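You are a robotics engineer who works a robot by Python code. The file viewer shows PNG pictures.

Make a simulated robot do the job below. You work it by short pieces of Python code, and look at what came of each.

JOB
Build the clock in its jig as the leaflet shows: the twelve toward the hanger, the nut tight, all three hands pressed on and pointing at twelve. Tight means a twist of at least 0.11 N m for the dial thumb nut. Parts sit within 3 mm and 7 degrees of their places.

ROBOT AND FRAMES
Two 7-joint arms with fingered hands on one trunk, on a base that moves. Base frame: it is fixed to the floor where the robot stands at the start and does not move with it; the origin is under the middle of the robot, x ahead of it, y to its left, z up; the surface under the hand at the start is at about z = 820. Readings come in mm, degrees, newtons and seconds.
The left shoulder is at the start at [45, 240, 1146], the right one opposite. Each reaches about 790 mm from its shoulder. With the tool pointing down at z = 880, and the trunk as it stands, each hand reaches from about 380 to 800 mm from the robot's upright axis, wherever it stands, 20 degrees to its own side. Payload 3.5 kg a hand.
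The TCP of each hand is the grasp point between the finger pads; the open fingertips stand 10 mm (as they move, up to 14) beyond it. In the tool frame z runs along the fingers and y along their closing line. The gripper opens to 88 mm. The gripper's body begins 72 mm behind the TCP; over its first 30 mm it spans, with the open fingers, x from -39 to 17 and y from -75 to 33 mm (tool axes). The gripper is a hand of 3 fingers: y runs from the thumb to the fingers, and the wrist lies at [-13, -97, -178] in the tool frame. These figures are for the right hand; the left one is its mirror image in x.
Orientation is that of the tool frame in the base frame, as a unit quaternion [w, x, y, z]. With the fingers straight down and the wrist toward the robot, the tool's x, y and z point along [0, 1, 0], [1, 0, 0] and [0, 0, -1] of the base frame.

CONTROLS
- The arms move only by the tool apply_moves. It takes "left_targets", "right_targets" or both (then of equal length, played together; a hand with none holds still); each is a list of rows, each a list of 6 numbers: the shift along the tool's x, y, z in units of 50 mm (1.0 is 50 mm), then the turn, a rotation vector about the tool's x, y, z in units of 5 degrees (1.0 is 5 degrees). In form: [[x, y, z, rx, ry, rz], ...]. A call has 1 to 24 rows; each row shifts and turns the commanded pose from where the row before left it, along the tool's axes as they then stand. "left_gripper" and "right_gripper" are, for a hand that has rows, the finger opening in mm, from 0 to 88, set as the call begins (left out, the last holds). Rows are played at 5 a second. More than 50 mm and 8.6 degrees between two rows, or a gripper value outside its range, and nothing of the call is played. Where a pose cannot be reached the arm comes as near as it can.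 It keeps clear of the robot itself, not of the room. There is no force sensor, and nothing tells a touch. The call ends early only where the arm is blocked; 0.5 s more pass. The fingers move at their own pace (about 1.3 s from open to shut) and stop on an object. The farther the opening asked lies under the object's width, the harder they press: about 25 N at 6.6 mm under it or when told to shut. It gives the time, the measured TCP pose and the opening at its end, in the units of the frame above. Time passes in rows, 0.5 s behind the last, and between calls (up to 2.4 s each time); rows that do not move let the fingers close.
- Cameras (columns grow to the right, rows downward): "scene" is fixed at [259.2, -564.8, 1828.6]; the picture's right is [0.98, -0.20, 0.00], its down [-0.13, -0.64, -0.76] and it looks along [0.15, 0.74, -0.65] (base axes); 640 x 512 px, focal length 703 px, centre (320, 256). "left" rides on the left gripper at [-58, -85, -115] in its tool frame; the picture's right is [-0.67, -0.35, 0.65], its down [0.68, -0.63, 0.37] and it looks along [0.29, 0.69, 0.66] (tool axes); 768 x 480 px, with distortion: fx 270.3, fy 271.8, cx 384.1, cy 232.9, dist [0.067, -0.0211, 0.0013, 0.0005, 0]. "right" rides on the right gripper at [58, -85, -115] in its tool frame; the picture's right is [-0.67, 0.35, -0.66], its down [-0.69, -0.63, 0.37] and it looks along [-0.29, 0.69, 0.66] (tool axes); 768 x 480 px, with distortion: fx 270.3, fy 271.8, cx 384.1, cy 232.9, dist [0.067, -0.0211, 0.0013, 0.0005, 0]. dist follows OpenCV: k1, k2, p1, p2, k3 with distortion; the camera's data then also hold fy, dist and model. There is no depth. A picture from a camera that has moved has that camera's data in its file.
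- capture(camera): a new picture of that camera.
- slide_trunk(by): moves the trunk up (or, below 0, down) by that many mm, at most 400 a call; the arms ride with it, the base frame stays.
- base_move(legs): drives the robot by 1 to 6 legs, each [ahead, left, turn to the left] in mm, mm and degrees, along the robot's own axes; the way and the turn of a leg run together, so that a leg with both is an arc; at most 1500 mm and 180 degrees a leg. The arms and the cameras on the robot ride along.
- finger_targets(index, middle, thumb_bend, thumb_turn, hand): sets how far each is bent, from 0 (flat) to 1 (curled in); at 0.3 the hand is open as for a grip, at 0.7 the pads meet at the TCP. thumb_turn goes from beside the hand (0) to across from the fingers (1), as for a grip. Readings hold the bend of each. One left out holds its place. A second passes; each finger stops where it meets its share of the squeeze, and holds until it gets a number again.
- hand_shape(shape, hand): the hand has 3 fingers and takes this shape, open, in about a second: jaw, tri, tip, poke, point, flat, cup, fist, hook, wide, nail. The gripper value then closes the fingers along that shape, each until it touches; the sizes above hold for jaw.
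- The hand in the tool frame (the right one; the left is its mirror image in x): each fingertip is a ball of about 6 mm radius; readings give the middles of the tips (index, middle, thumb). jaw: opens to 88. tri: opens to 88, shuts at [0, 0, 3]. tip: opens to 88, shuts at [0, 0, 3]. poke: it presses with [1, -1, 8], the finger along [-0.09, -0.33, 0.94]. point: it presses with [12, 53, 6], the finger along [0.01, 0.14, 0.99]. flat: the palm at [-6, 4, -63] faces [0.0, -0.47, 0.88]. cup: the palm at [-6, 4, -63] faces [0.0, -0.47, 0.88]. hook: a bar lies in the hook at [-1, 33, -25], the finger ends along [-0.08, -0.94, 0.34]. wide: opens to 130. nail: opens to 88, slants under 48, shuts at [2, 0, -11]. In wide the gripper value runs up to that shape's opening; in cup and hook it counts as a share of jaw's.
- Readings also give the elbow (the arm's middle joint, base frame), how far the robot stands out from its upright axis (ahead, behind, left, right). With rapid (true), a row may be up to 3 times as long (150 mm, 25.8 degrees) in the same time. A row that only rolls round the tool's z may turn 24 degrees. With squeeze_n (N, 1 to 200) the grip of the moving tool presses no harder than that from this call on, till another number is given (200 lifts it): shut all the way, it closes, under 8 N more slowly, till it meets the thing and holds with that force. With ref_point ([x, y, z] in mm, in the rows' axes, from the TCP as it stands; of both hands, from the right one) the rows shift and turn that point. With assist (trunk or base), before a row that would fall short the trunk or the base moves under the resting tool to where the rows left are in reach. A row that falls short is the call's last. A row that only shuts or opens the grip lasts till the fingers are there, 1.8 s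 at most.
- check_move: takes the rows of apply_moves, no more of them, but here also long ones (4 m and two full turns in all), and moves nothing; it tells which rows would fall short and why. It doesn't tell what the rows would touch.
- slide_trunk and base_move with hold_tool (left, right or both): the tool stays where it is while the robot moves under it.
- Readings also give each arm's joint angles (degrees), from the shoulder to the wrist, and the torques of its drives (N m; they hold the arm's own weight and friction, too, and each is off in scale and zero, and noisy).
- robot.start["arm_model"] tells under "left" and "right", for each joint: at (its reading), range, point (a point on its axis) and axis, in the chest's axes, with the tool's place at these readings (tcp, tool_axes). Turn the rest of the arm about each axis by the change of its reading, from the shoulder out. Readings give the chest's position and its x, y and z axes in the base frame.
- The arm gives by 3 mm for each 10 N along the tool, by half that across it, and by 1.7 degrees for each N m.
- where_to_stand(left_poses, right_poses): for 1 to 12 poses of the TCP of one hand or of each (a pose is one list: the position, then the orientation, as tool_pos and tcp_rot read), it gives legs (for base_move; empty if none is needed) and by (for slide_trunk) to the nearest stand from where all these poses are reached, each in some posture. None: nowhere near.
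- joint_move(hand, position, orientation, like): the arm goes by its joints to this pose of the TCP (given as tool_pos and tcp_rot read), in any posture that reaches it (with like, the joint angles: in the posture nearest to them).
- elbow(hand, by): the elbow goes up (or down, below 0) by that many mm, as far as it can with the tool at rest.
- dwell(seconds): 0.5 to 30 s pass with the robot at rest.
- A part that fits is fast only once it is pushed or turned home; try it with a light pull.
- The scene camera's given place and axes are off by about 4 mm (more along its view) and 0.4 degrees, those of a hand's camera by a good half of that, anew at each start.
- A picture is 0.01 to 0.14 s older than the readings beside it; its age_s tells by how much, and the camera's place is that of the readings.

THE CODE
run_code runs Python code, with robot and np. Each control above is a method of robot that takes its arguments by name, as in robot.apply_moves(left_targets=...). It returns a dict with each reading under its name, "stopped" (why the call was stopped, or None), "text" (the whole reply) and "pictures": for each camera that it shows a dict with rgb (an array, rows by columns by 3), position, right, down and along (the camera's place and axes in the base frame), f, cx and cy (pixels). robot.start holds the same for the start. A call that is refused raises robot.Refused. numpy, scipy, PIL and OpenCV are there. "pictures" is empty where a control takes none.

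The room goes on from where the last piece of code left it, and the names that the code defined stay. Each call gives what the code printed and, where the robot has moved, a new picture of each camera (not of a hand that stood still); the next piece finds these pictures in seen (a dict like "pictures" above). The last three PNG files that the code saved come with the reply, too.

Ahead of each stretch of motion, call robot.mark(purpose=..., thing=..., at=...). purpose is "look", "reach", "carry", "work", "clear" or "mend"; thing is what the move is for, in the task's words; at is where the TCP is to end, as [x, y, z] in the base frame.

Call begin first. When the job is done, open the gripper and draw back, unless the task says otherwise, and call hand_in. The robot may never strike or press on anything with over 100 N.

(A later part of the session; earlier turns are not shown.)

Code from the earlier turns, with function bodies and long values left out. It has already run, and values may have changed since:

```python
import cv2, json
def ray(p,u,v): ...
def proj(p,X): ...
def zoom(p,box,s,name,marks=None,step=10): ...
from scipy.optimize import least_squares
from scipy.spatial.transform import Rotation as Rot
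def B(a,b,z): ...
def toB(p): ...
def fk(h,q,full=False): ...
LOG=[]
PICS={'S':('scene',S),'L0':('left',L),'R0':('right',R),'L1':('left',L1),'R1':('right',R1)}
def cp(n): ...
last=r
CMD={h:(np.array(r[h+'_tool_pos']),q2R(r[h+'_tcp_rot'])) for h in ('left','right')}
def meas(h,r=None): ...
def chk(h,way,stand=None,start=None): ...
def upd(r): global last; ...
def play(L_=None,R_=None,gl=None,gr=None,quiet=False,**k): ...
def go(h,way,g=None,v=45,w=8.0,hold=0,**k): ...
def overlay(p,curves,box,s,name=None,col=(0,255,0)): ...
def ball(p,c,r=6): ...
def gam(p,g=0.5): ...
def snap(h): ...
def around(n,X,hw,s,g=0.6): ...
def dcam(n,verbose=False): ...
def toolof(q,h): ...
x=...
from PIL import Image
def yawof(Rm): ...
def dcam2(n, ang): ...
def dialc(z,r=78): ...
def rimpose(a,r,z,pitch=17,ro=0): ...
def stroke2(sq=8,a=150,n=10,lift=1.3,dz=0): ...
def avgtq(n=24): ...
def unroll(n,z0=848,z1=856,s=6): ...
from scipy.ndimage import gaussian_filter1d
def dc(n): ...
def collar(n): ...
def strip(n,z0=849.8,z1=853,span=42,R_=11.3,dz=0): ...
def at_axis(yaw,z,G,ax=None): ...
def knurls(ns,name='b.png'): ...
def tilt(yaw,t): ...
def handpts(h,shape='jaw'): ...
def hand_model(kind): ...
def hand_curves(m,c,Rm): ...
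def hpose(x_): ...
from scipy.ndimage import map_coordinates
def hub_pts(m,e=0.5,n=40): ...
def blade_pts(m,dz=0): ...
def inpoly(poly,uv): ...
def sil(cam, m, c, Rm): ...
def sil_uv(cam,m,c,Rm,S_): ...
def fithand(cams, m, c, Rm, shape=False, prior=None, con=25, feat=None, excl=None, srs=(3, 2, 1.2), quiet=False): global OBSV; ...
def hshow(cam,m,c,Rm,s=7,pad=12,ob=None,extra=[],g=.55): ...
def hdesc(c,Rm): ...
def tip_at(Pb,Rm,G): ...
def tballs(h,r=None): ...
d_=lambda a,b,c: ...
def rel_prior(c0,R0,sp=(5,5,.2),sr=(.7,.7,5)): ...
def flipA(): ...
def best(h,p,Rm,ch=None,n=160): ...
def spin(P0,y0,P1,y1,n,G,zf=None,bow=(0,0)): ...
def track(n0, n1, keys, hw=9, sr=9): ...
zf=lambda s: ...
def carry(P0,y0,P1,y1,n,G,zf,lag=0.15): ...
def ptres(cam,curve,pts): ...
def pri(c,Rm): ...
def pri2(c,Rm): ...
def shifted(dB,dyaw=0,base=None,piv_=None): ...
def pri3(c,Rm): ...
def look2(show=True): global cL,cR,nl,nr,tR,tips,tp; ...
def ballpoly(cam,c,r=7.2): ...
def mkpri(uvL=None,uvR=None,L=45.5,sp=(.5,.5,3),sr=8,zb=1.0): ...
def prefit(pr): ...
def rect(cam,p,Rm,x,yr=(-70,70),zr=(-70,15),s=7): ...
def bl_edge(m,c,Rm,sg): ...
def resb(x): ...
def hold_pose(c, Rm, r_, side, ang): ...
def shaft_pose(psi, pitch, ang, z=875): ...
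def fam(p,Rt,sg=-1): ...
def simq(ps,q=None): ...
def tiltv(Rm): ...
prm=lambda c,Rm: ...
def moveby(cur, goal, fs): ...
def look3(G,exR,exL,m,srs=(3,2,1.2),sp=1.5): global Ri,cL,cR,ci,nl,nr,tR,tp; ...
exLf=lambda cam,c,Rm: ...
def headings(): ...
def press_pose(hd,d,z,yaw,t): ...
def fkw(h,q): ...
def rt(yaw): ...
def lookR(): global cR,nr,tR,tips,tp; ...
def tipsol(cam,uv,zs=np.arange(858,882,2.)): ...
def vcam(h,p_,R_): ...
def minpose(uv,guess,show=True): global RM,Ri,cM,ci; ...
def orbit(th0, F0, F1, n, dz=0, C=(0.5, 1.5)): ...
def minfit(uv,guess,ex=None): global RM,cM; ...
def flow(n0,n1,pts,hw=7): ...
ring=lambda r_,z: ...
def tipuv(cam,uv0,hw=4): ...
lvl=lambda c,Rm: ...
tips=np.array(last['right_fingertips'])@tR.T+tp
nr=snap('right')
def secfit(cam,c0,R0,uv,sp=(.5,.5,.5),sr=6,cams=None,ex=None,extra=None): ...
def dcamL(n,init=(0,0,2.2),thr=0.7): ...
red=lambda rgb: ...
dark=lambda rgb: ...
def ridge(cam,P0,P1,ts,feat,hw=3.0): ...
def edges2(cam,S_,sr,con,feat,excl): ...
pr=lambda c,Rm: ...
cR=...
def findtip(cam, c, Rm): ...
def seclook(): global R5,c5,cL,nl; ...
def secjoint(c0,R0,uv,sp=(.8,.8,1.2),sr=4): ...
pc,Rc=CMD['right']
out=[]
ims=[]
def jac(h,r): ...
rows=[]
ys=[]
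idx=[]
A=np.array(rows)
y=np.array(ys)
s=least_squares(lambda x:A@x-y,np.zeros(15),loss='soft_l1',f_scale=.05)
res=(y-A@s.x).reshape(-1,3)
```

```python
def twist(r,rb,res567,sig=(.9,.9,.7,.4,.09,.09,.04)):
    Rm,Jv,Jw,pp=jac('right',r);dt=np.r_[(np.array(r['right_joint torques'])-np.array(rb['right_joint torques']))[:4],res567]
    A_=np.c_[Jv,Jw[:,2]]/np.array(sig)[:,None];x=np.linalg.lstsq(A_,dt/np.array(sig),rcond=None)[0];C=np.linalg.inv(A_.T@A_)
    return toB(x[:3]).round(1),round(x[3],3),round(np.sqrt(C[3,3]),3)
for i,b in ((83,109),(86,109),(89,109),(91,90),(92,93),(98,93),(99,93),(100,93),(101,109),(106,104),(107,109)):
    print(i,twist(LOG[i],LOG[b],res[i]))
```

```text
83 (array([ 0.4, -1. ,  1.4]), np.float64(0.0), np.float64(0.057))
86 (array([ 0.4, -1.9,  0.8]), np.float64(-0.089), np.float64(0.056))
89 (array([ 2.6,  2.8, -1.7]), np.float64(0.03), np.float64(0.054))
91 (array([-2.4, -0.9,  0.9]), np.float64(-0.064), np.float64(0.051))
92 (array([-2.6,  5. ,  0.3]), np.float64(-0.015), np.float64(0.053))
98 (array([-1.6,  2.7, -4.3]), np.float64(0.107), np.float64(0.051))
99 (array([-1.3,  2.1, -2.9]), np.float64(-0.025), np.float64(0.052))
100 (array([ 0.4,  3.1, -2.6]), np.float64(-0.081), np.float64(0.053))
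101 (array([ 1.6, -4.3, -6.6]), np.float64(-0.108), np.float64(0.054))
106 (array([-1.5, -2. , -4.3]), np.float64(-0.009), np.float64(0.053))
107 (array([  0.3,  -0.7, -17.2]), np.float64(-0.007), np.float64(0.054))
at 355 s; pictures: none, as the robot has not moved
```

```python
import time;print(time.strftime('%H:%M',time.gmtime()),'nut model',x)
for k in range(3): print(robot.capture(camera='right')['right_joint torques'])
FP=np.array([-0.09,-0.33,0.94]);FP/=np.linalg.norm(FP)
def strut(head,incl,roll):
    # tool orientation whose poking finger runs along the given heading, inclined from the vertical; roll 0: pad faces right
    f=d_(np.sin(np.radians(incl))*np.cos(np.radians(head)),np.sin(np.radians(incl))*np.sin(np.radians(head)),-np.cos(np.radians(incl)))
    l=d_(-np.sin(np.radians(head)),np.cos(np.radians(head)),0);l=Rot.from_rotvec(f*np.radians(roll)).apply(l)
    yt=np.array([0,1.,0]);yt-=FP*(yt@FP);yt/=np.linalg.norm(yt)
    return np.c_[f,l,np.cross(f,l)]@np.c_[FP,yt,np.cross(FP,yt)].T,f
BALL=np.array([1.5,1,2.4]);ballW=B(538.45-14.3*np.cos(np.radians(38)),187.6+14.3*np.sin(np.radians(38)),857.5)
pc,Rc=CMD['right']
for head,incl,roll in ((0,45,0),(0,45,-20),(0,45,-35),(0,45,20),(15,45,-20),(15,45,-35)):
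    R_,f=strut(head,incl,roll);p_=ballW-R_@BALL
    print((head,incl,roll),'cam',toB(p_+R_@[58,-85,-115]).round(),'wrist',toB(p_+R_@[-13,-97,-178]).round(),'y',toB(R_[:,1]).round(2))
    chk('right',[(pc+d_(-15,0,30),Rc),(p_-f*25,R_),(p_+f*12,R_)])
```

```text
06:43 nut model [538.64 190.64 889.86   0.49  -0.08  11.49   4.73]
Traceback (most recent call last):
  File "code317", line 3, in <module>
    for k in range(3): print(robot.capture(camera='right')['right_joint torques'])
                             ~~~~~~~~~~~~~~~~~~~~~~~~~~~~~^^^^^^^^^^^^^^^^^^^^^^^
KeyError: 'right_joint torques'
at 355 s; pictures: none, as the robot has not moved
```

```python
FP=np.array([-0.09,-0.33,0.94]);FP/=np.linalg.norm(FP)
def strut(head,incl,roll,FP=FP):
    # tool orientation whose poking finger runs along the given heading, inclined from the vertical; roll 0: pad faces right
    f=d_(np.sin(np.radians(incl))*np.cos(np.radians(head)),np.sin(np.radians(incl))*np.sin(np.radians(head)),-np.cos(np.radians(incl)))
    l=d_(-np.sin(np.radians(head)),np.cos(np.radians(head)),0);l=Rot.from_rotvec(f*np.radians(roll)).apply(l)
    yt=np.array([0,1.,0]);yt-=FP*(yt@FP);yt/=np.linalg.norm(yt)
    return np.c_[f,l,np.cross(f,l)]@np.c_[FP,yt,np.cross(FP,yt)].T,f
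BALL=np.array([1.5,1,2.4]);ballW=B(538.45-14.8*np.cos(np.radians(38)),187.6+14.8*np.sin(np.radians(38)),857.5)
pc,Rc=CMD['right']
for head,incl,roll in ((0,45,0),(0,45,-20),(0,45,-35),(0,45,20),(15,45,-20),(15,45,-35),(30,45,-20)):
    R_,f=strut(head,incl,roll);p_=ballW-R_@BALL
    print((head,incl,roll),'cam',toB(p_+R_@[58,-85,-115]).round(),'wrist',toB(p_+R_@[-13,-97,-178]).round(),'y',toB(R_[:,1]).round(2))
    chk('right',[(pc+d_(-15,0,30),Rc),(p_-f*25,R_),(p_+f*12,R_)])
```

```text
(0, 45, 0) cam [433.  75. 887.] wrist [453.  45. 976.] y [-0.23  0.94  0.23]
every row is in reach
right fingertips at the last pose, as now bent (base frame): [[418.0, 390.0, 848.0], [410.0, 358.0, 886.0], [431.0, 373.0, 845.0]]
(0, 45, -20) cam [465.  67. 918.] wrist [ 488.   65. 1011.] y [-0.46  0.89  0.  ]
every row is in reach
right fingertips at the last pose, as now bent (base frame): [[417.0, 389.0, 846.0], [412.0, 364.0, 890.0], [433.0, 376.0, 848.0]]
(0, 45, -35) cam [488.  71. 942.] wrist [ 510.   91. 1033.] y [-0.62  0.77 -0.15]
every row is in reach
right fingertips at the last pose, as now bent (base frame): [[416.0, 388.0, 845.0], [412.0, 370.0, 892.0], [434.0, 378.0, 849.0]]
(0, 45, 20) cam [406.  98. 860.] wrist [415.  44. 938.] y [-0.    0.89  0.46]
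every row is in reach
right fingertips at the last pose, as now bent (base frame): [[421.0, 390.0, 850.0], [407.0, 353.0, 881.0], [428.0, 372.0, 842.0]]
(15, 45, -20) cam [500.  55. 918.] wrist [ 524.   60. 1011.] y [-0.68  0.74  0.  ]
every row is in reach
right fingertips at the last pose, as now bent (base frame): [[414.0, 389.0, 846.0], [416.0, 364.0, 890.0], [433.0, 381.0, 848.0]]
(15, 45, -35) cam [522.  66. 942.] wrist [ 538.   90. 1033.] y [-0.8   0.59 -0.15]
every row is in reach
right fingertips at the last pose, as now bent (base frame): [[414.0, 388.0, 845.0], [414.0, 370.0, 892.0], [434.0, 383.0, 849.0]]
(30, 45, -20) cam [538.  53. 918.] wrist [ 559.   64. 1011.] y [-0.84  0.54  0.  ]
every row is in reach
right fingertips at the last pose, as now bent (base frame): [[412.0, 389.0, 846.0], [420.0, 365.0, 890.0], [432.0, 385.0, 848.0]]
at 355 s; pictures: scene
```

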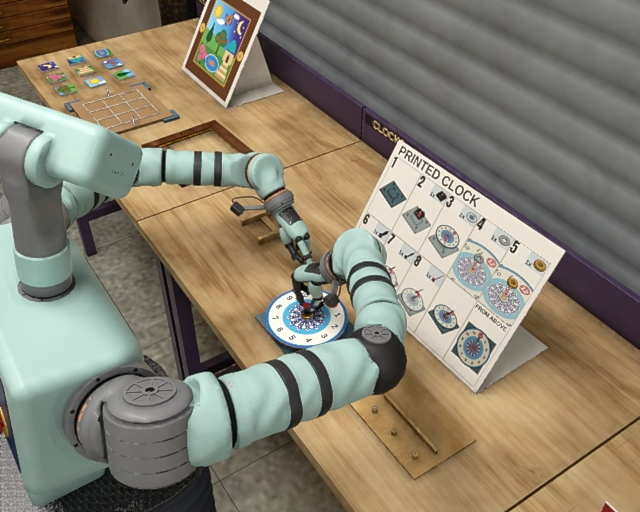

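```python
RQ,fQ=strut(0,45,-10);pQ=ballW-RQ@BALL
pc,Rc=CMD['right']
robot.mark(purpose='clear',thing='second hand',at=list(pQ-fQ*75))
play(R_=[(pc-[0,0,2.0],Rc),(pc-[0,0,3.6],Rc)],quiet=True)
pc,Rc=CMD['right']
play(R_=[(pc,Rc),(pc,Rc),(pc+[0,0,4],Rc),(pc+[0,0,12],Rc),(pc+d_(-1,0,20),Rc)],gr=26,quiet=True)
lookR();nr_sec=nr;c_sec=cR
pc,Rc=CMD['right']
go('right',[(pQ-fQ*75+[0,0,5],RQ)],v=20,w=7)
r=robot.hand_shape(shape='poke',hand='right');upd(r);print(r['right_fingertips'],r['right_bend'],r['right_gripper_width'])
lookR();nl=snap('left')
Image.fromarray(around(nr_sec,B(560,187,866),85,6,0.6)).save('b.png')
Image.fromarray(zoom(gam(cp(nl),0.7),(355,80,485,200),8,None)).save('c.png')
```

```text
R143 dial seen at [537.81 185.54 849.4 ] twelve 1.04 tilt [0.14 0.06] n 19 rms 0.20
R143 PT [537.07 188.49 893.76] idx [530.18 206.38 895.24] thumb [543.49 170.15 893.86] shaft in tool [-0.99 -1.38  2.92] cmd-true [0.31 0.37 3.16] yaw 108.7 w 27.9 [[0.8, 19.2, 2.6], [-7.4, -3.3, -39.2], [-0.2, -19.4, 1.8]]
t 359.4 chest [25.4, 127.6, 1147.6]
right [366.6 359.4 915.5] B [475.22 194.24 915.5 ] err [ 1.65 -0.53 -2.71] rot err [0.18 0.34 0.16] w 27.9 
   q [77.9, 41.0, -79.1, 117.8, 51.5, -37.0, 0.2] el [462.8, -62.9, 1092.5] tips [[0.8, 19.2, 2.6], [-7.4, -3.3, -39.2], [-0.2, -19.4, 1.8]]
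[[0.6, 3.0, 2.1], [-7.1, -3.2, -37.4], [11.4, 1.6, -31.8]] [0.69, 0.91, 1.0, 0.9] 0.1
R144 dial seen at [537.58 184.68 848.85] twelve 0.94 tilt [-0.04  0.22] n 17 rms 0.15
R144 PT [476.5  197.45 912.79] idx [474.51 199.84 913.49] thumb [448.02 185.89 932.76] shaft in tool [-44.93 -30.67  34.27] cmd-true [-0.95 -1.16  3.1 ] yaw 110.4 w 0.1 [[0.6, 3.0, 2.1], [-7.1, -3.2, -37.4], [11.4, 1.6, -31.8]]
at 361 s; pictures: scene, right, b.png, c.png
```

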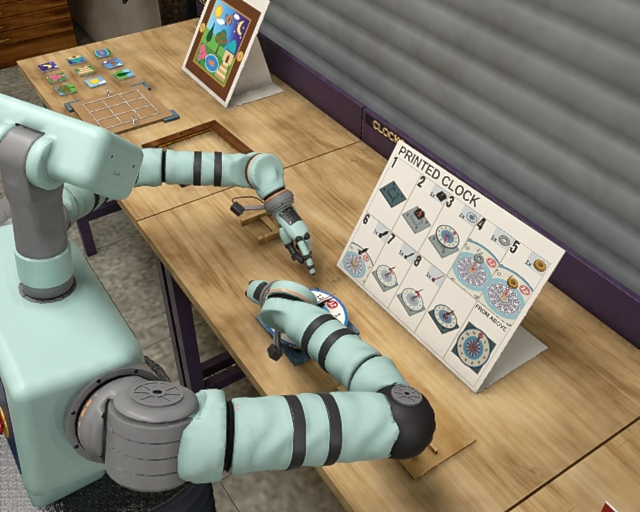

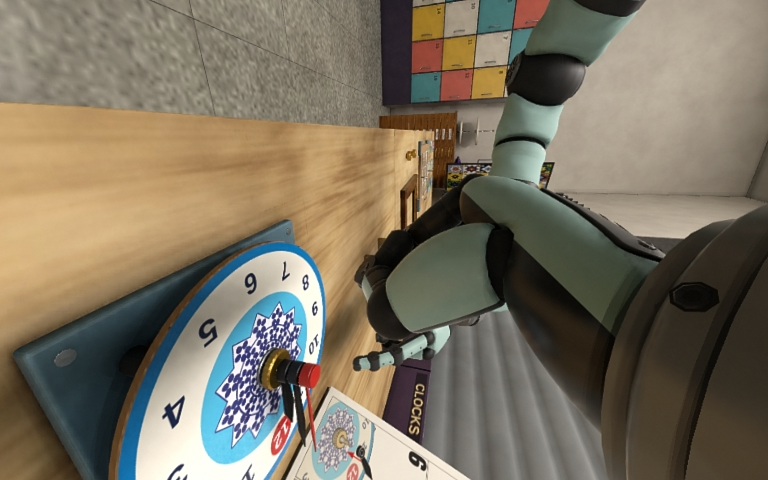

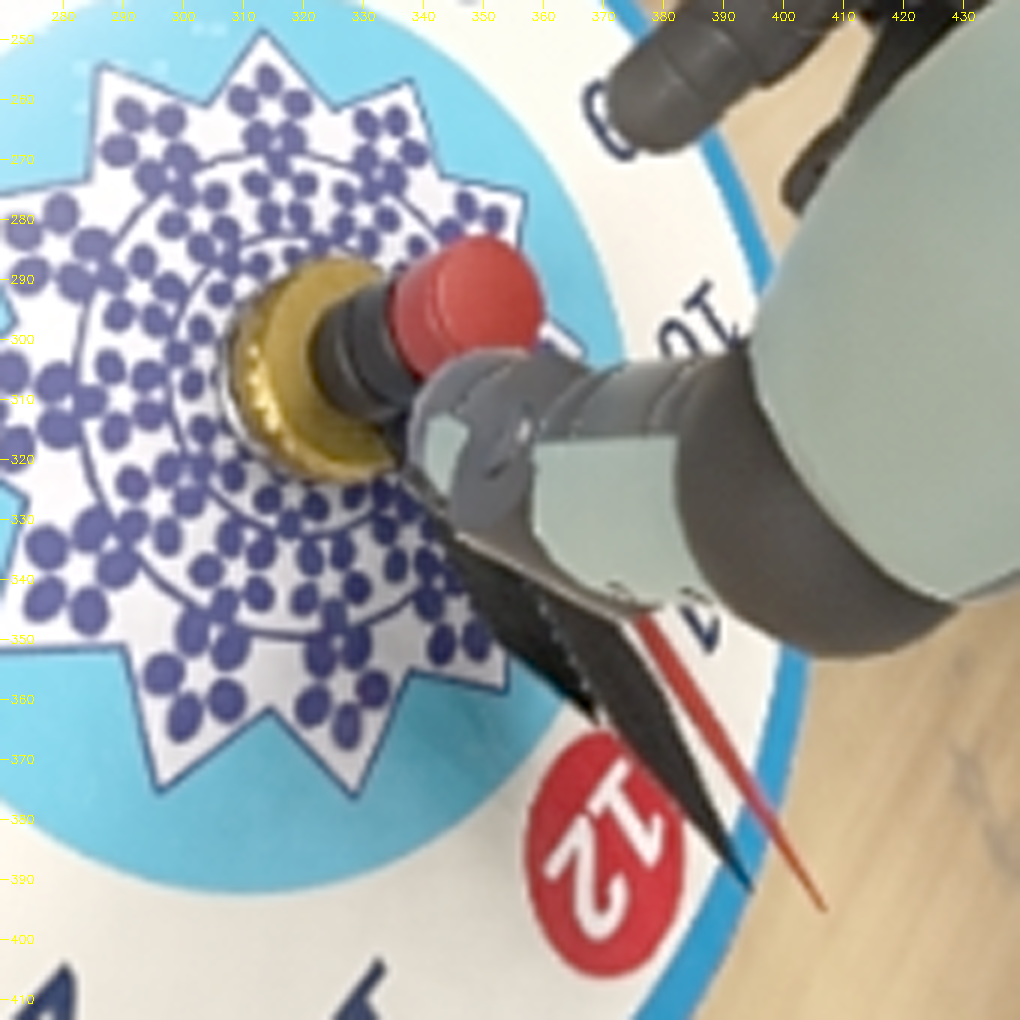

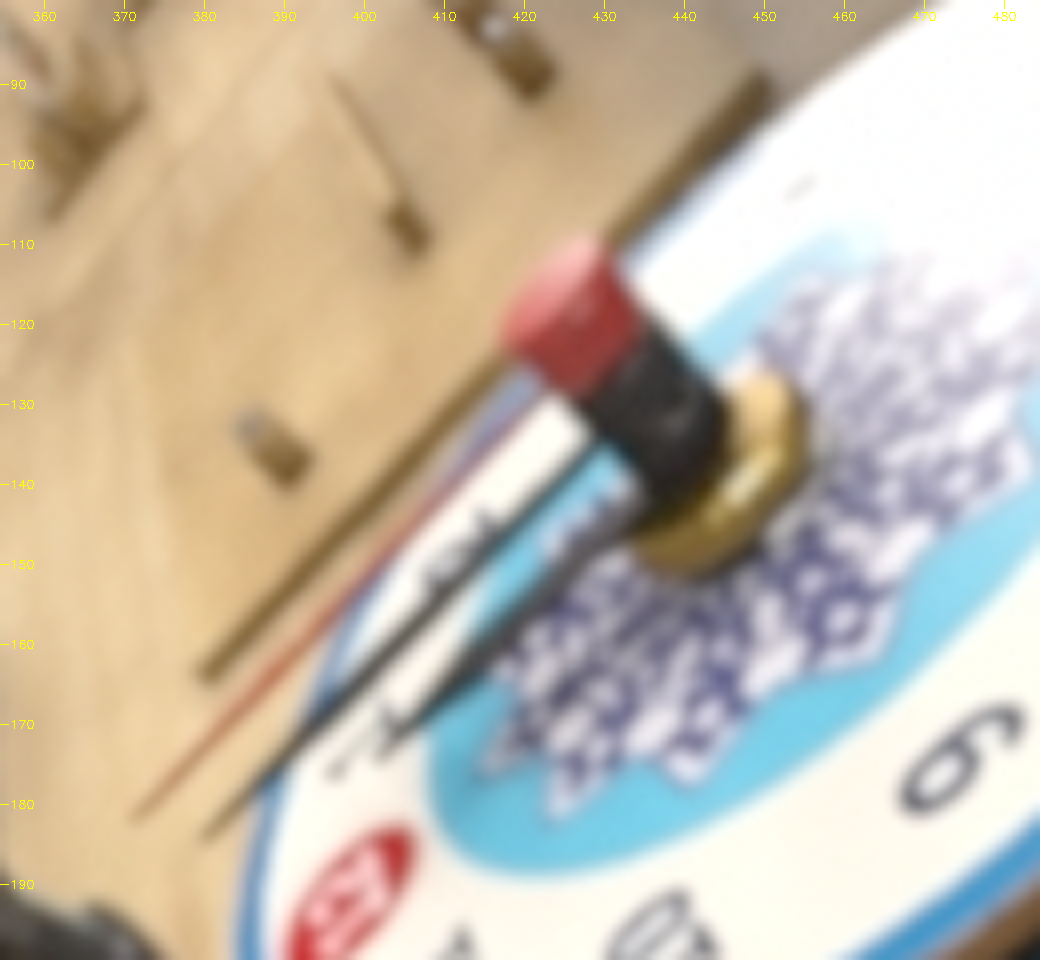

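```python
BALL=np.array([0.6,3.0,2.1]);SH=np.array([538.45,187.6])
ball0=B(SH[0]-16.0*np.cos(np.radians(37)),SH[1]+16.0*np.sin(np.radians(37)),858.4)
offQ=d_(-0.6,-0.9,2.6);pQ=ball0+offQ-RQ@BALL
robot.mark(purpose='reach',thing='dial thumb nut',at=list(pQ))
pc,Rc=CMD['right'];e_=pQ-fQ*6
play(R_=[(pc+(e_-pc)*s,RQ) for s in (.15,.4,.65,.85,.96,1)])
def nlook():
    global nl,bw
    lookR();nl=snap('left');bw=toB(tips[0]);v=bw[:2]-SH
    print('ball r %.1f az %.0f z %.1f'%(np.hypot(*v),np.degrees(np.arctan2(v[1],v[0])),bw[2]),'to edge %.1f'%np.hypot(np.hypot(*v)-11.3,bw[2]-854.7),'rel',(v).round(1))
    Image.fromarray(overlay(gam(cR,.6),[ball(cR,tips[0])],(315,245,405,335),11)).save('a.png')
    Image.fromarray(zoom(gam(cp(nl),0.7),(405,85,485,165),12,None)).save('c.png')
nlook();print('off the line',toB(tips[0]-(ball0-fQ*6)))
```

```text
t 362.7 chest [25.5, 127.4, 1147.5]
right [408.9 373.6 865.3] B [519.75 191.41 865.3 ] err [-0.69 -2.02 -1.59] rot err [0.18 0.34 0.16] w 0.1 
   q [78.0, 38.4, -85.6, 104.0, 52.8, -22.8, -11.8] el [460.2, -54.4, 1081.9] tips [[1.1, 0.3, 2.5], [-7.1, -2.7, -39.0], [4.1, -3.0, -33.6]]
R145 dial seen at [538.68 185.37 849.02] twelve 0.94 tilt [0.07 0.07] n 11 rms 0.17
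R145 PT [522.6  194.23 861.25] idx [521.38 194.14 860.99] thumb [500.25 179.29 886.6 ] shaft in tool [-10.66 -11.75   9.7 ] cmd-true [ 0.22 -0.29  3.32] yaw 110.4 w 0.1 [[1.1, 0.3, 2.5], [-7.1, -2.7, -39.0], [4.1, -3.0, -33.6]]
ball r 18.3 az 159 z 861.0 to edge 9.4 rel [-17.1   6.5]
off the line [-0.04 -3.09 -1.65]
at 363 s; pictures: scene, right, a.png, c.png
```

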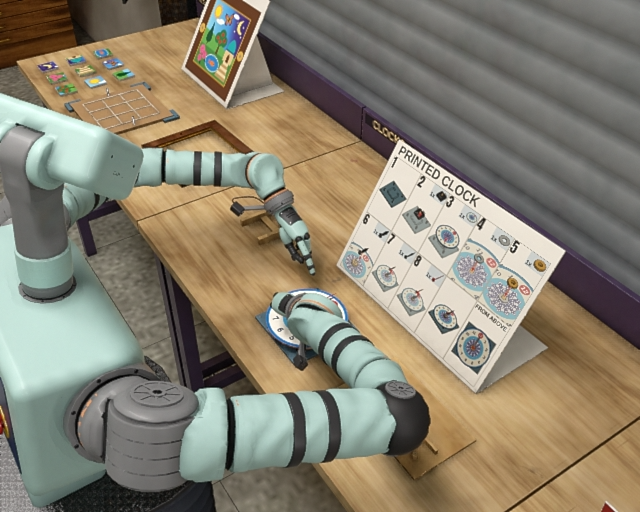

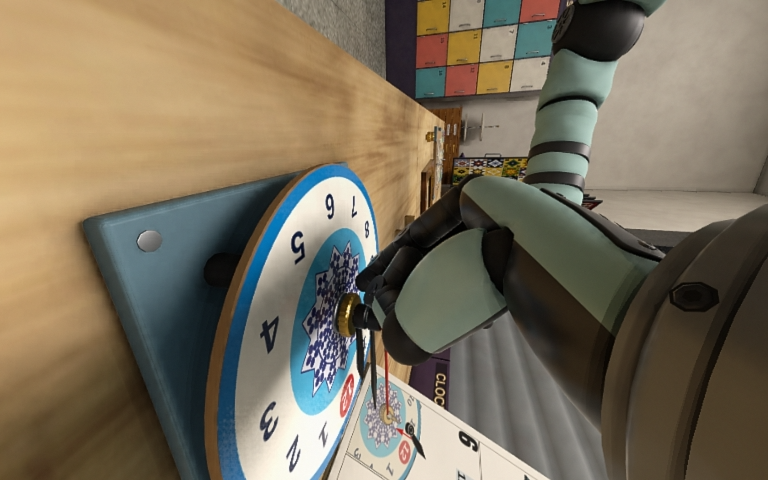

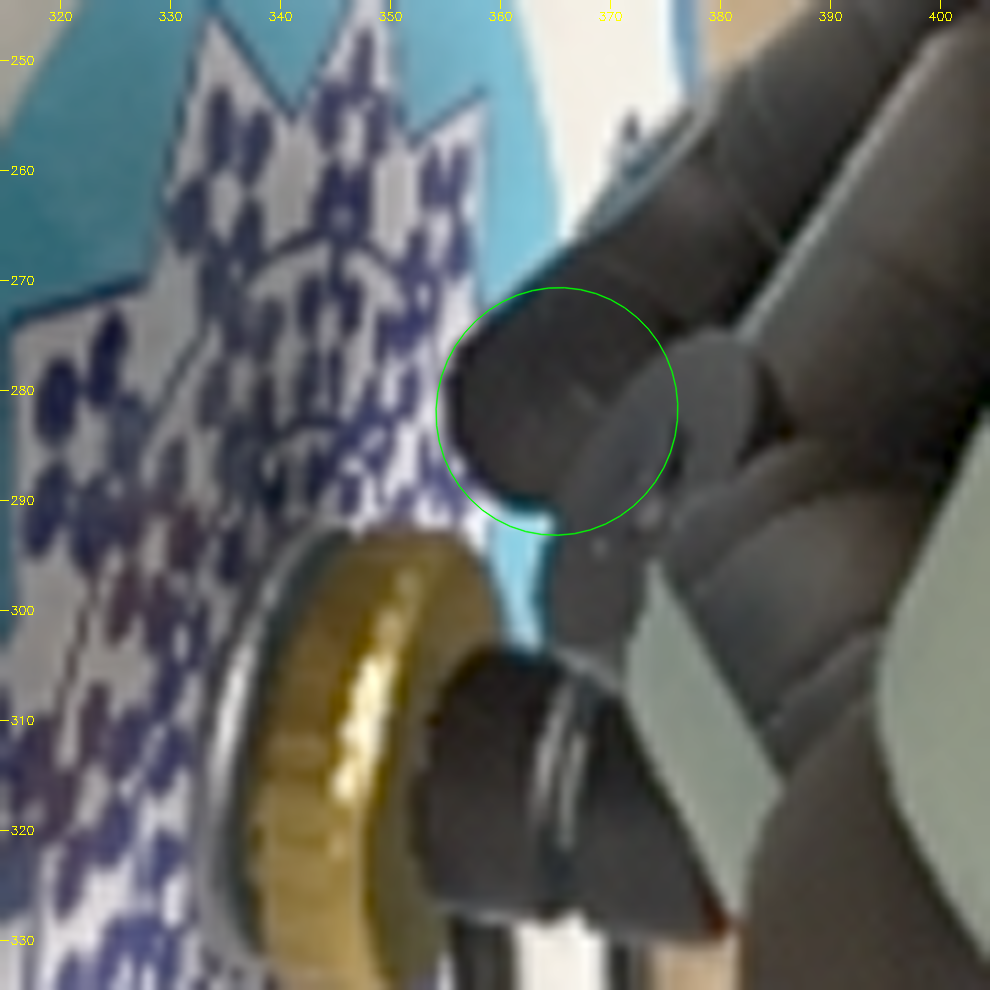

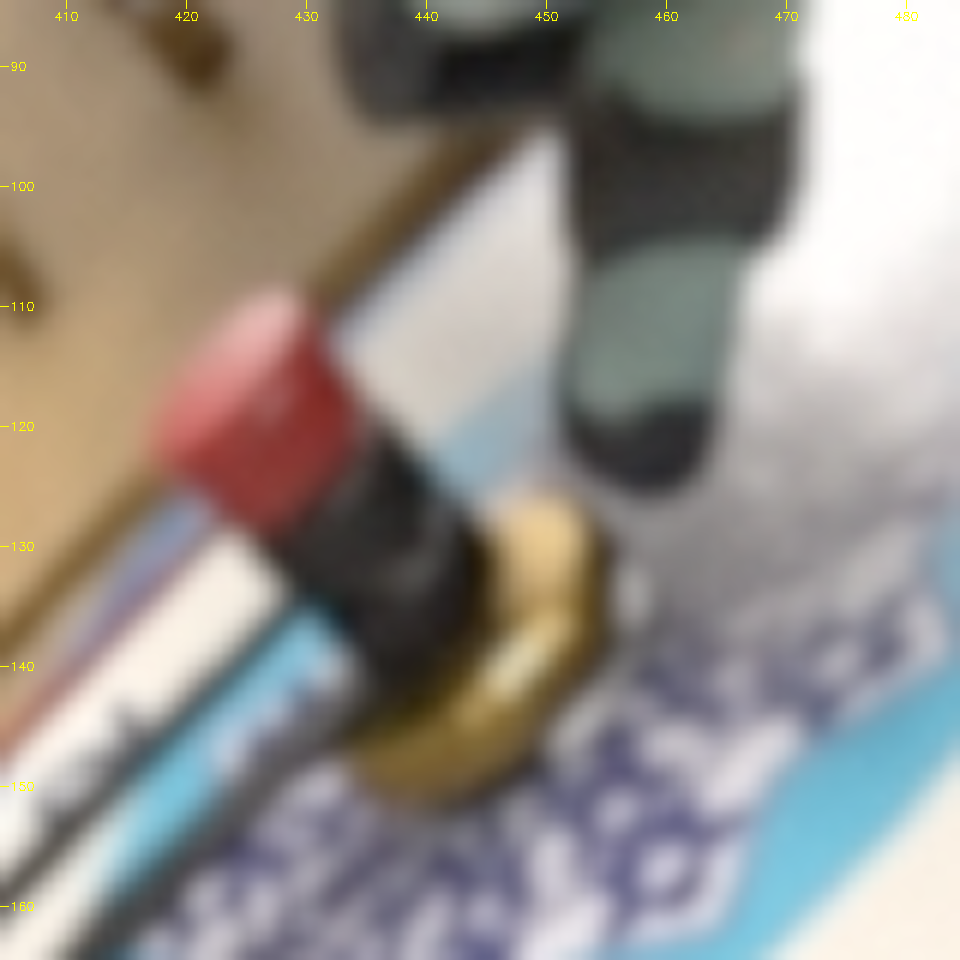

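```python
cL=dcamL(nl)
def tri2(c1,u1,c2,u2):
    A_=np.zeros((3,3));b_=np.zeros(3)
    for c_,u_ in ((c1,u1),(c2,u2)):
        o,d=ray(c_,*u_);M=np.eye(3)-np.outer(d,d);A_+=M;b_+=M@o
    return np.linalg.solve(A_,b_)
Xb=tri2(cR,(364.7,280.7),cL,(457.8,119.8));print('ball by pictures',toB(Xb),'reading',bw,proj(cL,tips[0]),proj(cR,Xb),proj(cL,Xb))
```

```text
L101 dial at [537.35 184.91 848.87] [ 0.05 -0.06  0.67] n 11 rms 0.11
ball by pictures [521.67 195.39 860.37] reading [521.38 194.14 860.99] [[457.37 118.45]] [[364.85 280.99]] [[458.04 119.76]]
at 363 s; pictures: none, as the robot has not moved
```

```python
pc,Rc=CMD['right'];dv=d_(3.25,1.6,-1.3)
play(R_=[(pc+dv*np.array(1.)*.5+d_(0,.6,.5),Rc),(pc+dv,Rc)],quiet=True)
def reads(n=3):
    rs=[last]
    for k in range(n-1):
        r=robot.dwell(seconds=.5);upd(r);rs.append(r)
    return np.array([r['right_joint torques'] for r in rs]),last
TB,rB=reads(4);print(TB)
nlook();nB,cB=nr,cR;bwB=bw.copy()
def force(T,r):
    Rm,Jv,Jw,pp=jac('right',r);off_=Rm@np.array(r['right_fingertips'][0])/1000;Jv=Jv+np.cross(Jw,off_)
    sig=np.array((.7,.7,.6,.35,.12,.12,.05));dt=T.mean(0)-TB.mean(0);F=np.linalg.lstsq(Jv/sig[:,None],dt/sig,rcond=None)[0]
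    return toB(F),((dt-Jv@F)/sig).round(1)
robot.mark(purpose='work',thing='dial thumb nut',at=list(CMD['right'][0]+fQ*12))
pS=CMD['right'][0].copy()
play(R_=[(pS+fQ*s,Rc) for s in (1.7,3.4,5)])
T1,r_=reads(2);print('F on nut',force(T1,r_))
nlook()
```

```text
[[12.83  2.23  7.43  0.55  0.09  0.25  0.07]
 [12.39  2.59  7.77  0.67  0.07  0.19  0.06]
 [12.6   2.91  8.03  0.64  0.07  0.2   0.09]
 [12.61  2.73  7.79  0.47  0.02  0.18  0.09]]
R146 dial seen at [538.93 185.41 849.39] twelve 0.94 tilt [-0.    0.02] n 11 rms 0.23
R146 PT [526.01 195.98 859.84] idx [524.79 195.89 859.58] thumb [503.61 181.08 885.17] shaft in tool [ -7.73 -12.18   7.3 ] cmd-true [ 0.07 -0.43  3.43] yaw 110.4 w 0.1 [[1.1, 0.3, 2.5], [-7.1, -2.7, -39.0], [4.1, -3.0, -33.6]]
ball r 16.0 az 149 z 859.6 to edge 6.8 rel [-13.7   8.3]
t 365.7 chest [23.8, 127.7, 1147.1]
right [414.8 378.1 861.2] B [526.91 193.34 861.2 ] err [-0.47 -1.57 -0.85] rot err [0.28 0.38 0.19] w 0.1 
   q [78.8, 37.7, -86.8, 101.9, 53.6, -20.7, -13.3] el [459.6, -45.1, 1086.4] tips [[1.6, 1.6, 2.8], [-7.1, -2.7, -39.0], [4.1, -3.0, -33.6]]
F on nut (array([ 2.59, -1.59, -0.52]), array([ 0.1,  0.2, -0.2, -0.2,  0.1,  0.2,  0.1]))
R147 dial seen at [539.56 185.73 848.32] twelve 0.64 tilt [-0.01  0.01] n 9 rms 0.21
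R147 PT [527.85 195.34 857.62] idx [525.99 196.5  856.62] thumb [505.54 180.31 882.95] shaft in tool [ -6.43 -10.99   6.42] cmd-true [1.75 0.21 2.11] yaw 110.6 w 0.1 [[1.8, 1.6, 3.1], [-7.1, -2.7, -39.0], [4.1, -3.0, -33.6]]
ball r 15.3 az 144 z 856.6 to edge 4.4 rel [-12.5   8.9]
at 366 s; pictures: scene, right, a.png, c.png
```

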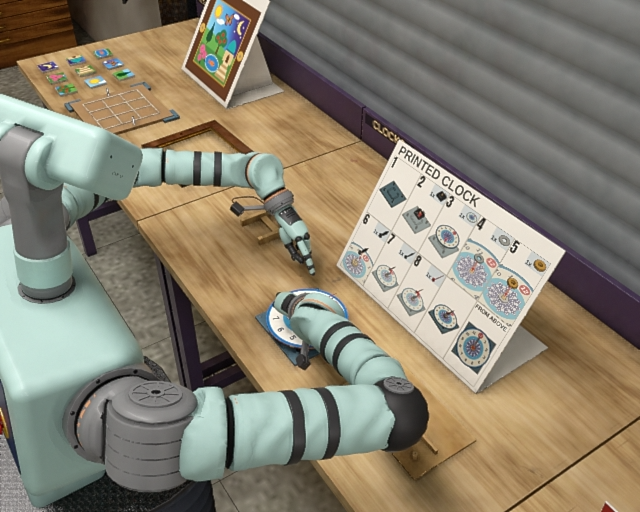

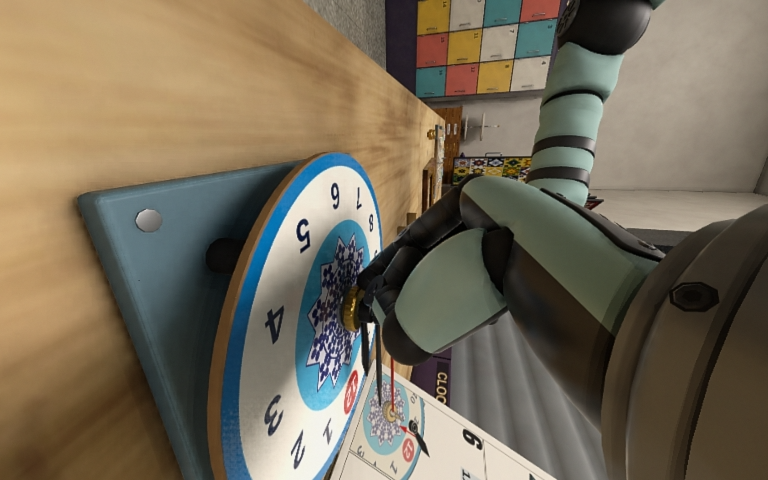

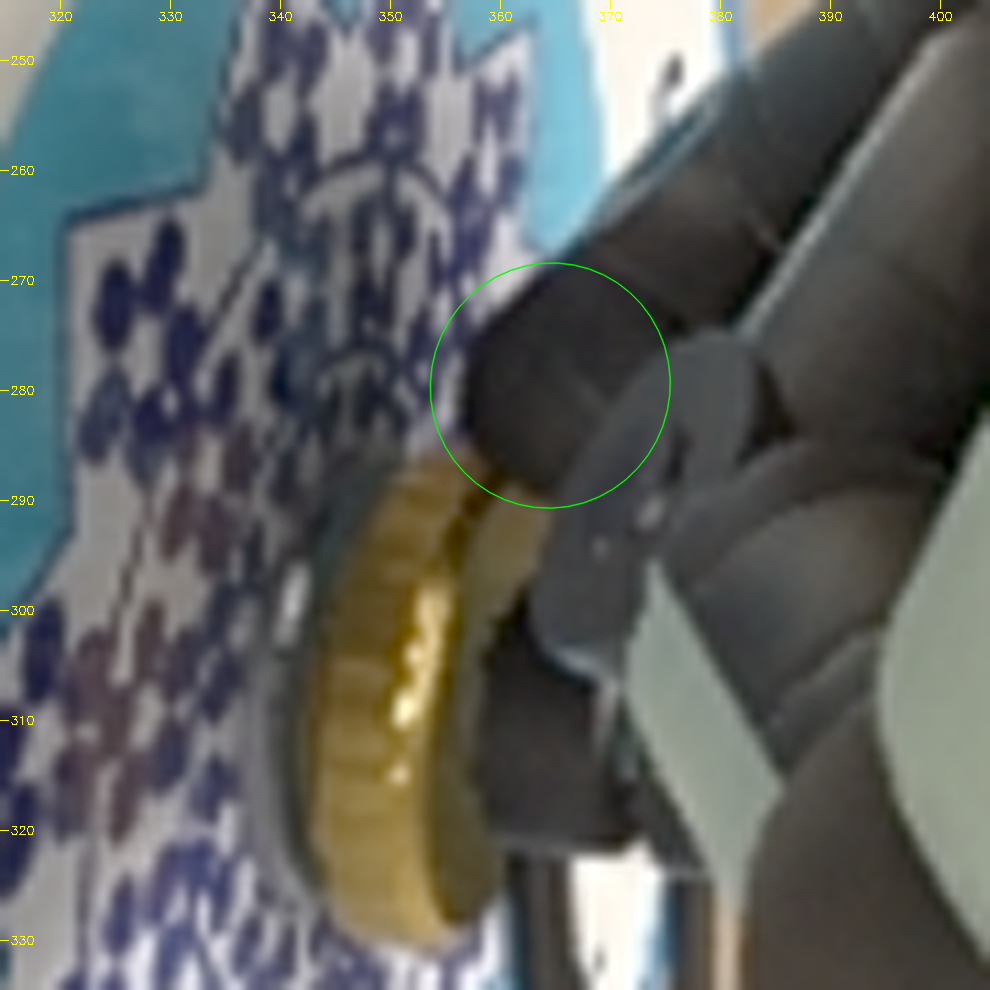

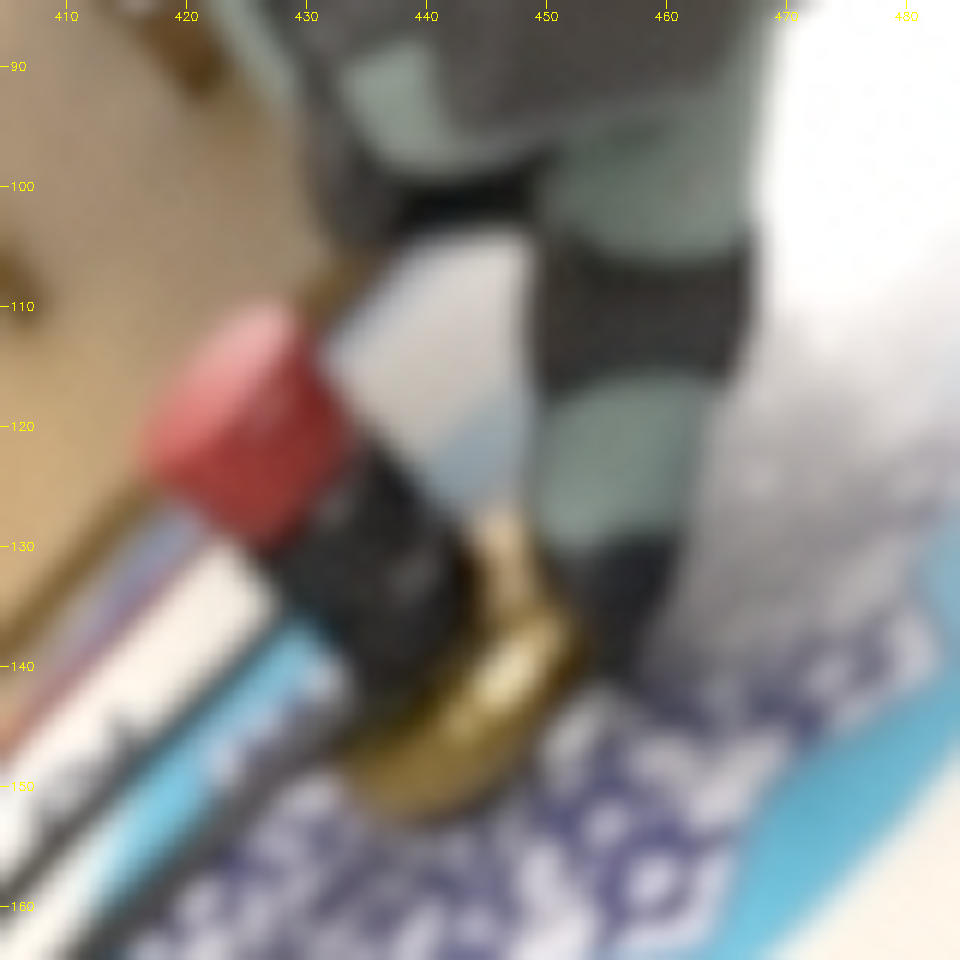

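```python
AZ=np.arange(-185,-65,.25)
def unwrap(cam,zs=np.arange(849,855.6,.1),r_=11.5):
    P_=np.array([[B(SH[0]+r_*np.cos(np.radians(a)),SH[1]+r_*np.sin(np.radians(a)),z) for a in AZ] for z in zs[::-1]]).reshape(-1,3);uv=proj(cam,P_)
    rgb=cam['rgb'].astype(float);return np.stack([map_coordinates(rgb[...,k],[uv[:,1],uv[:,0]],order=3) for k in range(3)],1).reshape(len(zs),len(AZ),3)
def kprof(cam):
    U=unwrap(cam,np.arange(850.6,853.1,.25));v=np.log(U[...,:2].sum(2)+10).mean(0);return v-gaussian_filter1d(v,24)
STR=[('pre',cB),('3N',cR)]
def kshow():
    rows_=[]
    for nm,c_ in STR:
        U=unwrap(c_);im=np.clip(255*(U/255).clip(0,1)**.6,0,255).astype(np.uint8);im=cv2.resize(im,None,fx=2,fy=1.6);v=kprof(c_)
        g=np.repeat(np.clip(128+v*1100,0,255).astype(np.uint8)[None,:,None],3,2).repeat(im.shape[0],0).repeat(2,1)
        im=np.ascontiguousarray(np.hstack([im,g]));cv2.putText(im,nm,(3,20),0,.6,(0,255,0),2);im[-2:]=255;rows_.append(im)
    Image.fromarray(np.vstack(rows_)).save('b.png')
    a,b=kprof(STR[-2][1]),kprof(STR[-1][1]);sl=slice(80,400);cc=[np.corrcoef(a[sl],np.roll(b,-k)[sl])[0,1] for k in range(-60,61)]
    pk=[(round((k-60)*.25,2),round(cc[k],2)) for k in range(1,120) if cc[k]>cc[k-1] and cc[k]>=cc[k+1]];print('knurl shift candidates',pk)
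def pushto(p,n=3,nr_=2):
    pc,Rc=CMD['right'];play(R_=[(pc+(p-pc)*(i+1)/n,Rc) for i in range(n)],quiet=True)
    T1,r_=reads(nr_);F,rs=force(T1,r_);nlook()
    v=bw[:2]+[.3,.8]-SH;cpt=v/np.hypot(*v)*11.3;Tq=(cpt[0]*F[1]-cpt[1]*F[0])/1000
    print('F',F.round(1),'|F| %.1f'%np.linalg.norm(F),'res',rs,'twist (clockwise) %.3f'%-Tq,'chest',toB(np.array(last['chest position'])).round(1))
    STR.append(('%.0fN %.3f'%(np.linalg.norm(F),-Tq),cR));kshow();return F
F=pushto(CMD['right'][0]+d_(2.6,0,-3.0))
```

```text
R148 dial seen at [538.4  185.66 847.93] twelve 0.66 tilt [ 0.01 -0.03] n 10 rms 0.21
R148 PT [528.51 196.75 854.82] idx [526.86 196.59 854.61] thumb [506.21 181.7  880.16] shaft in tool [ -5.65 -12.07   5.61] cmd-true [ 3.7  -1.19  1.92] yaw 110.7 w 0.1 [[1.4, 0.4, 2.2], [-7.1, -2.7, -39.0], [4.1, -3.0, -33.6]]
ball r 14.7 az 142 z 854.6 to edge 3.4 rel [-11.6   9. ]
F [ 6.3 -1.8 -2.4] |F| 6.9 res [ 0.2  0.3 -0.3 -0.5  0.2  0.5  0.5] twist (clockwise) 0.031 chest [  70.4  109.6 1147.9]
knurl shift candidates [(-12.5, np.float64(0.1)), (0.5, np.float64(0.82)), (14.0, np.float64(0.2))]
at 368 s; pictures: scene, a.png, c.png, b.png
```

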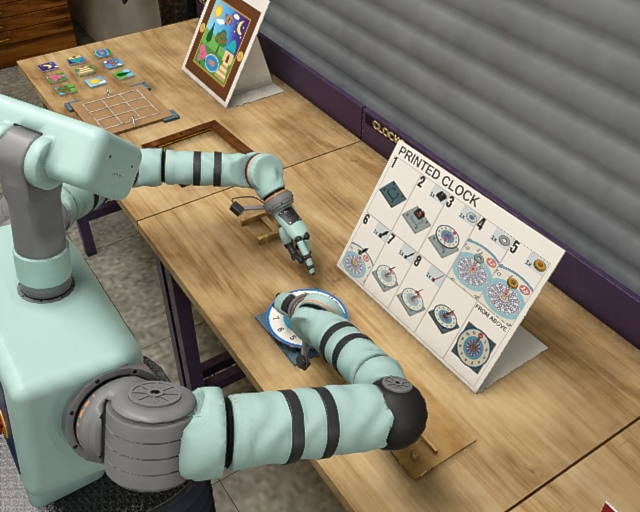

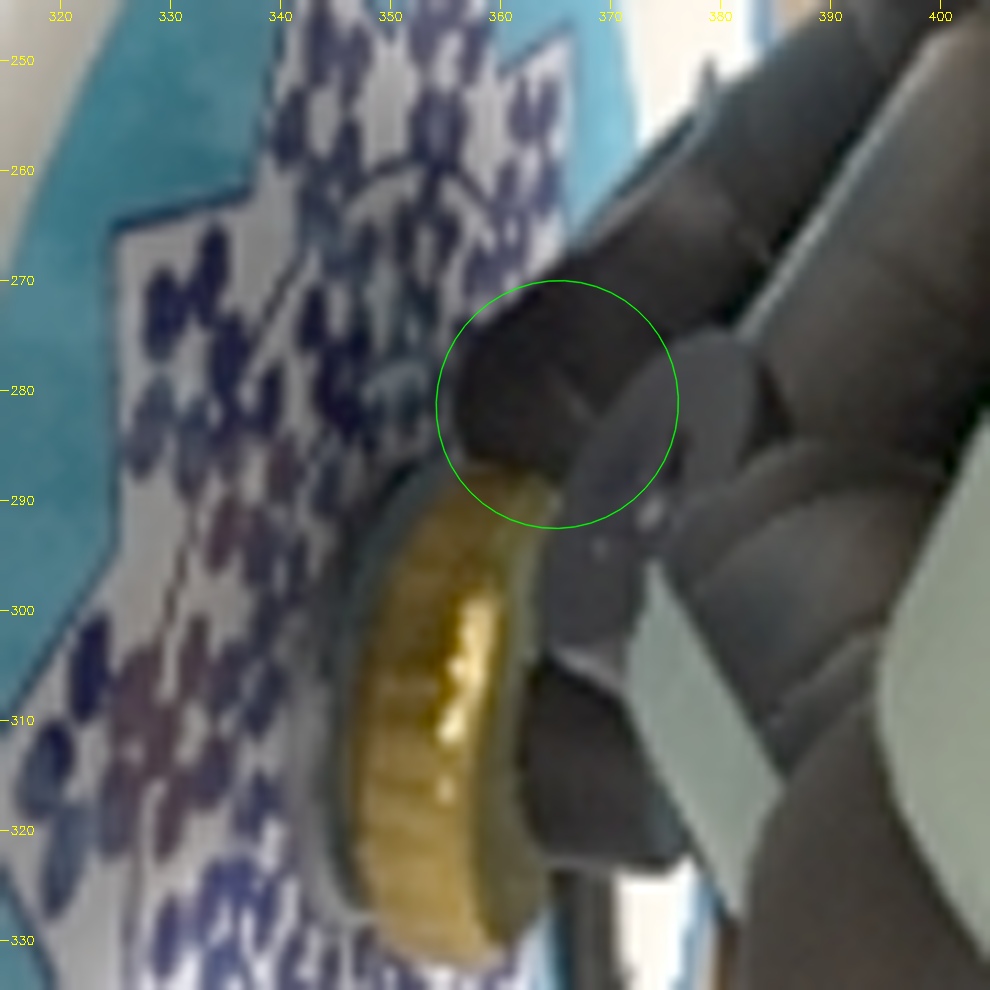

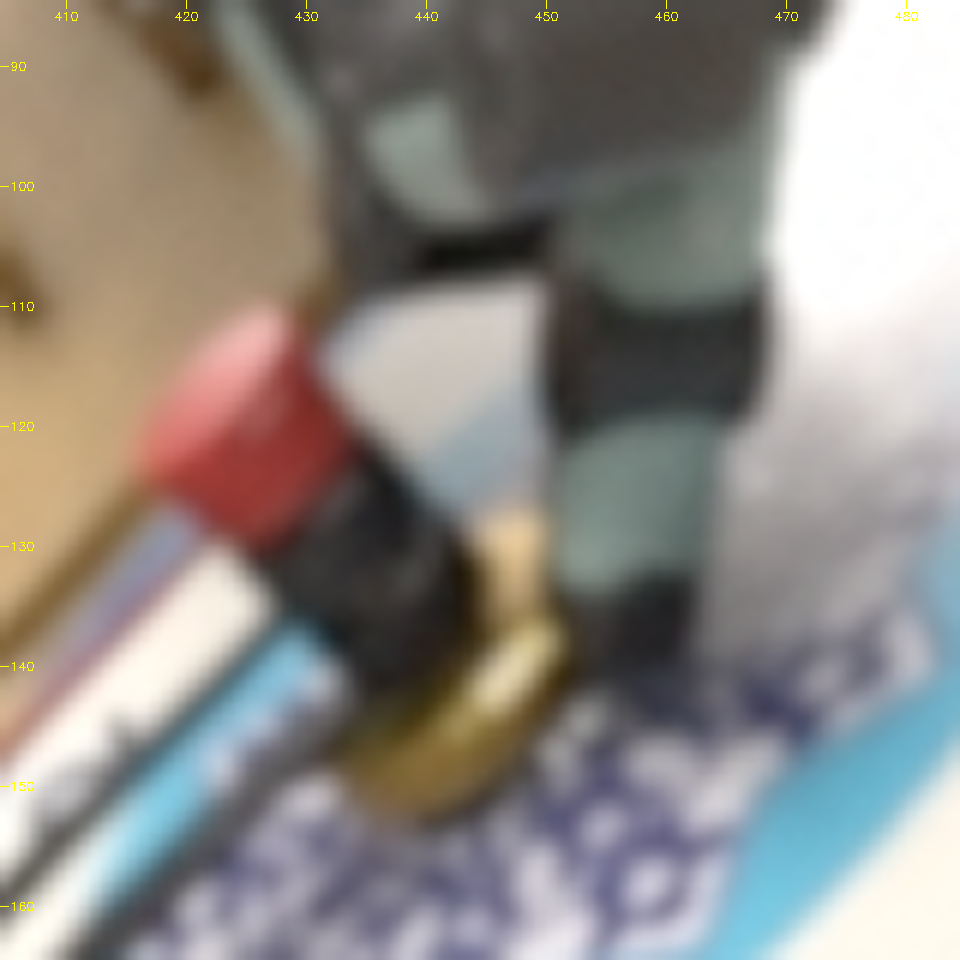

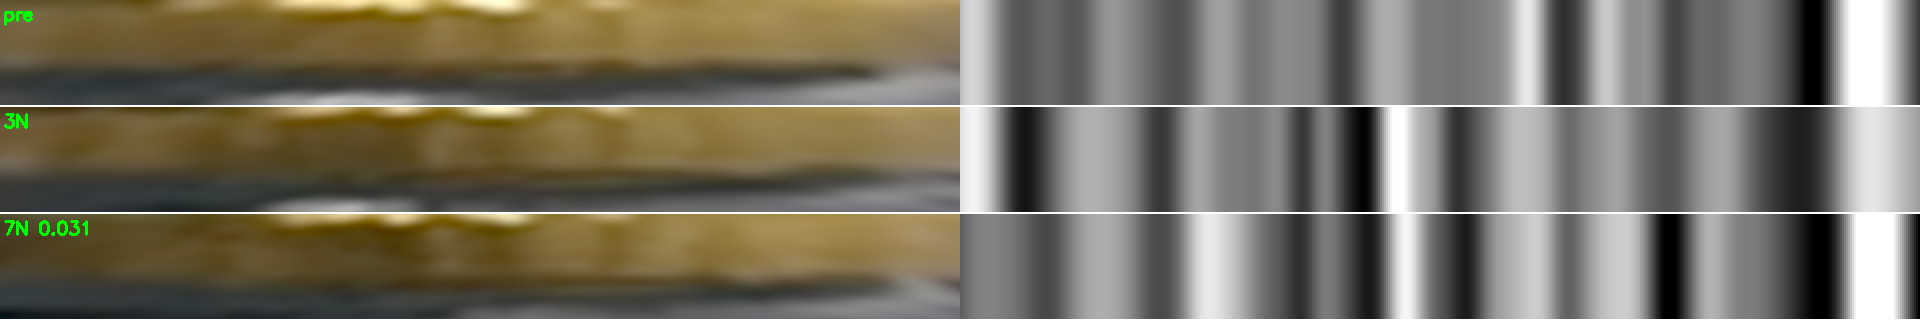

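```python
F=pushto(CMD['right'][0]+d_(3.0,0.3,-0.8))
```

```text
R149 dial seen at [539.29 185.64 847.76] twelve 0.82 tilt [0.07 0.09] n 9 rms 0.15
R149 PT [532.33 197.99 853.59] idx [531.11 200.19 853.08] thumb [509.96 182.95 878.87] shaft in tool [ -2.53 -11.88   3.12] cmd-true [ 2.88 -2.14  2.35] yaw 110.6 w 0.1 [[0.8, 2.4, 3.4], [-7.1, -2.7, -39.0], [4.1, -3.0, -33.6]]
ball r 14.6 az 120 z 853.1 to edge 3.7 rel [-7.3 12.6]
F [ 3.9 -4.  -1.7] |F| 5.9 res [-0.1  0.1 -0.  -0.2  0.2  0.2  0.1] twist (clockwise) 0.018 chest [  69.9  109.4 1147.6]
knurl shift candidates [(-14.25, np.float64(0.39)), (0.0, np.float64(0.8)), (13.5, np.float64(0.22))]
at 369 s; pictures: scene, right, a.png, c.png, b.png
```

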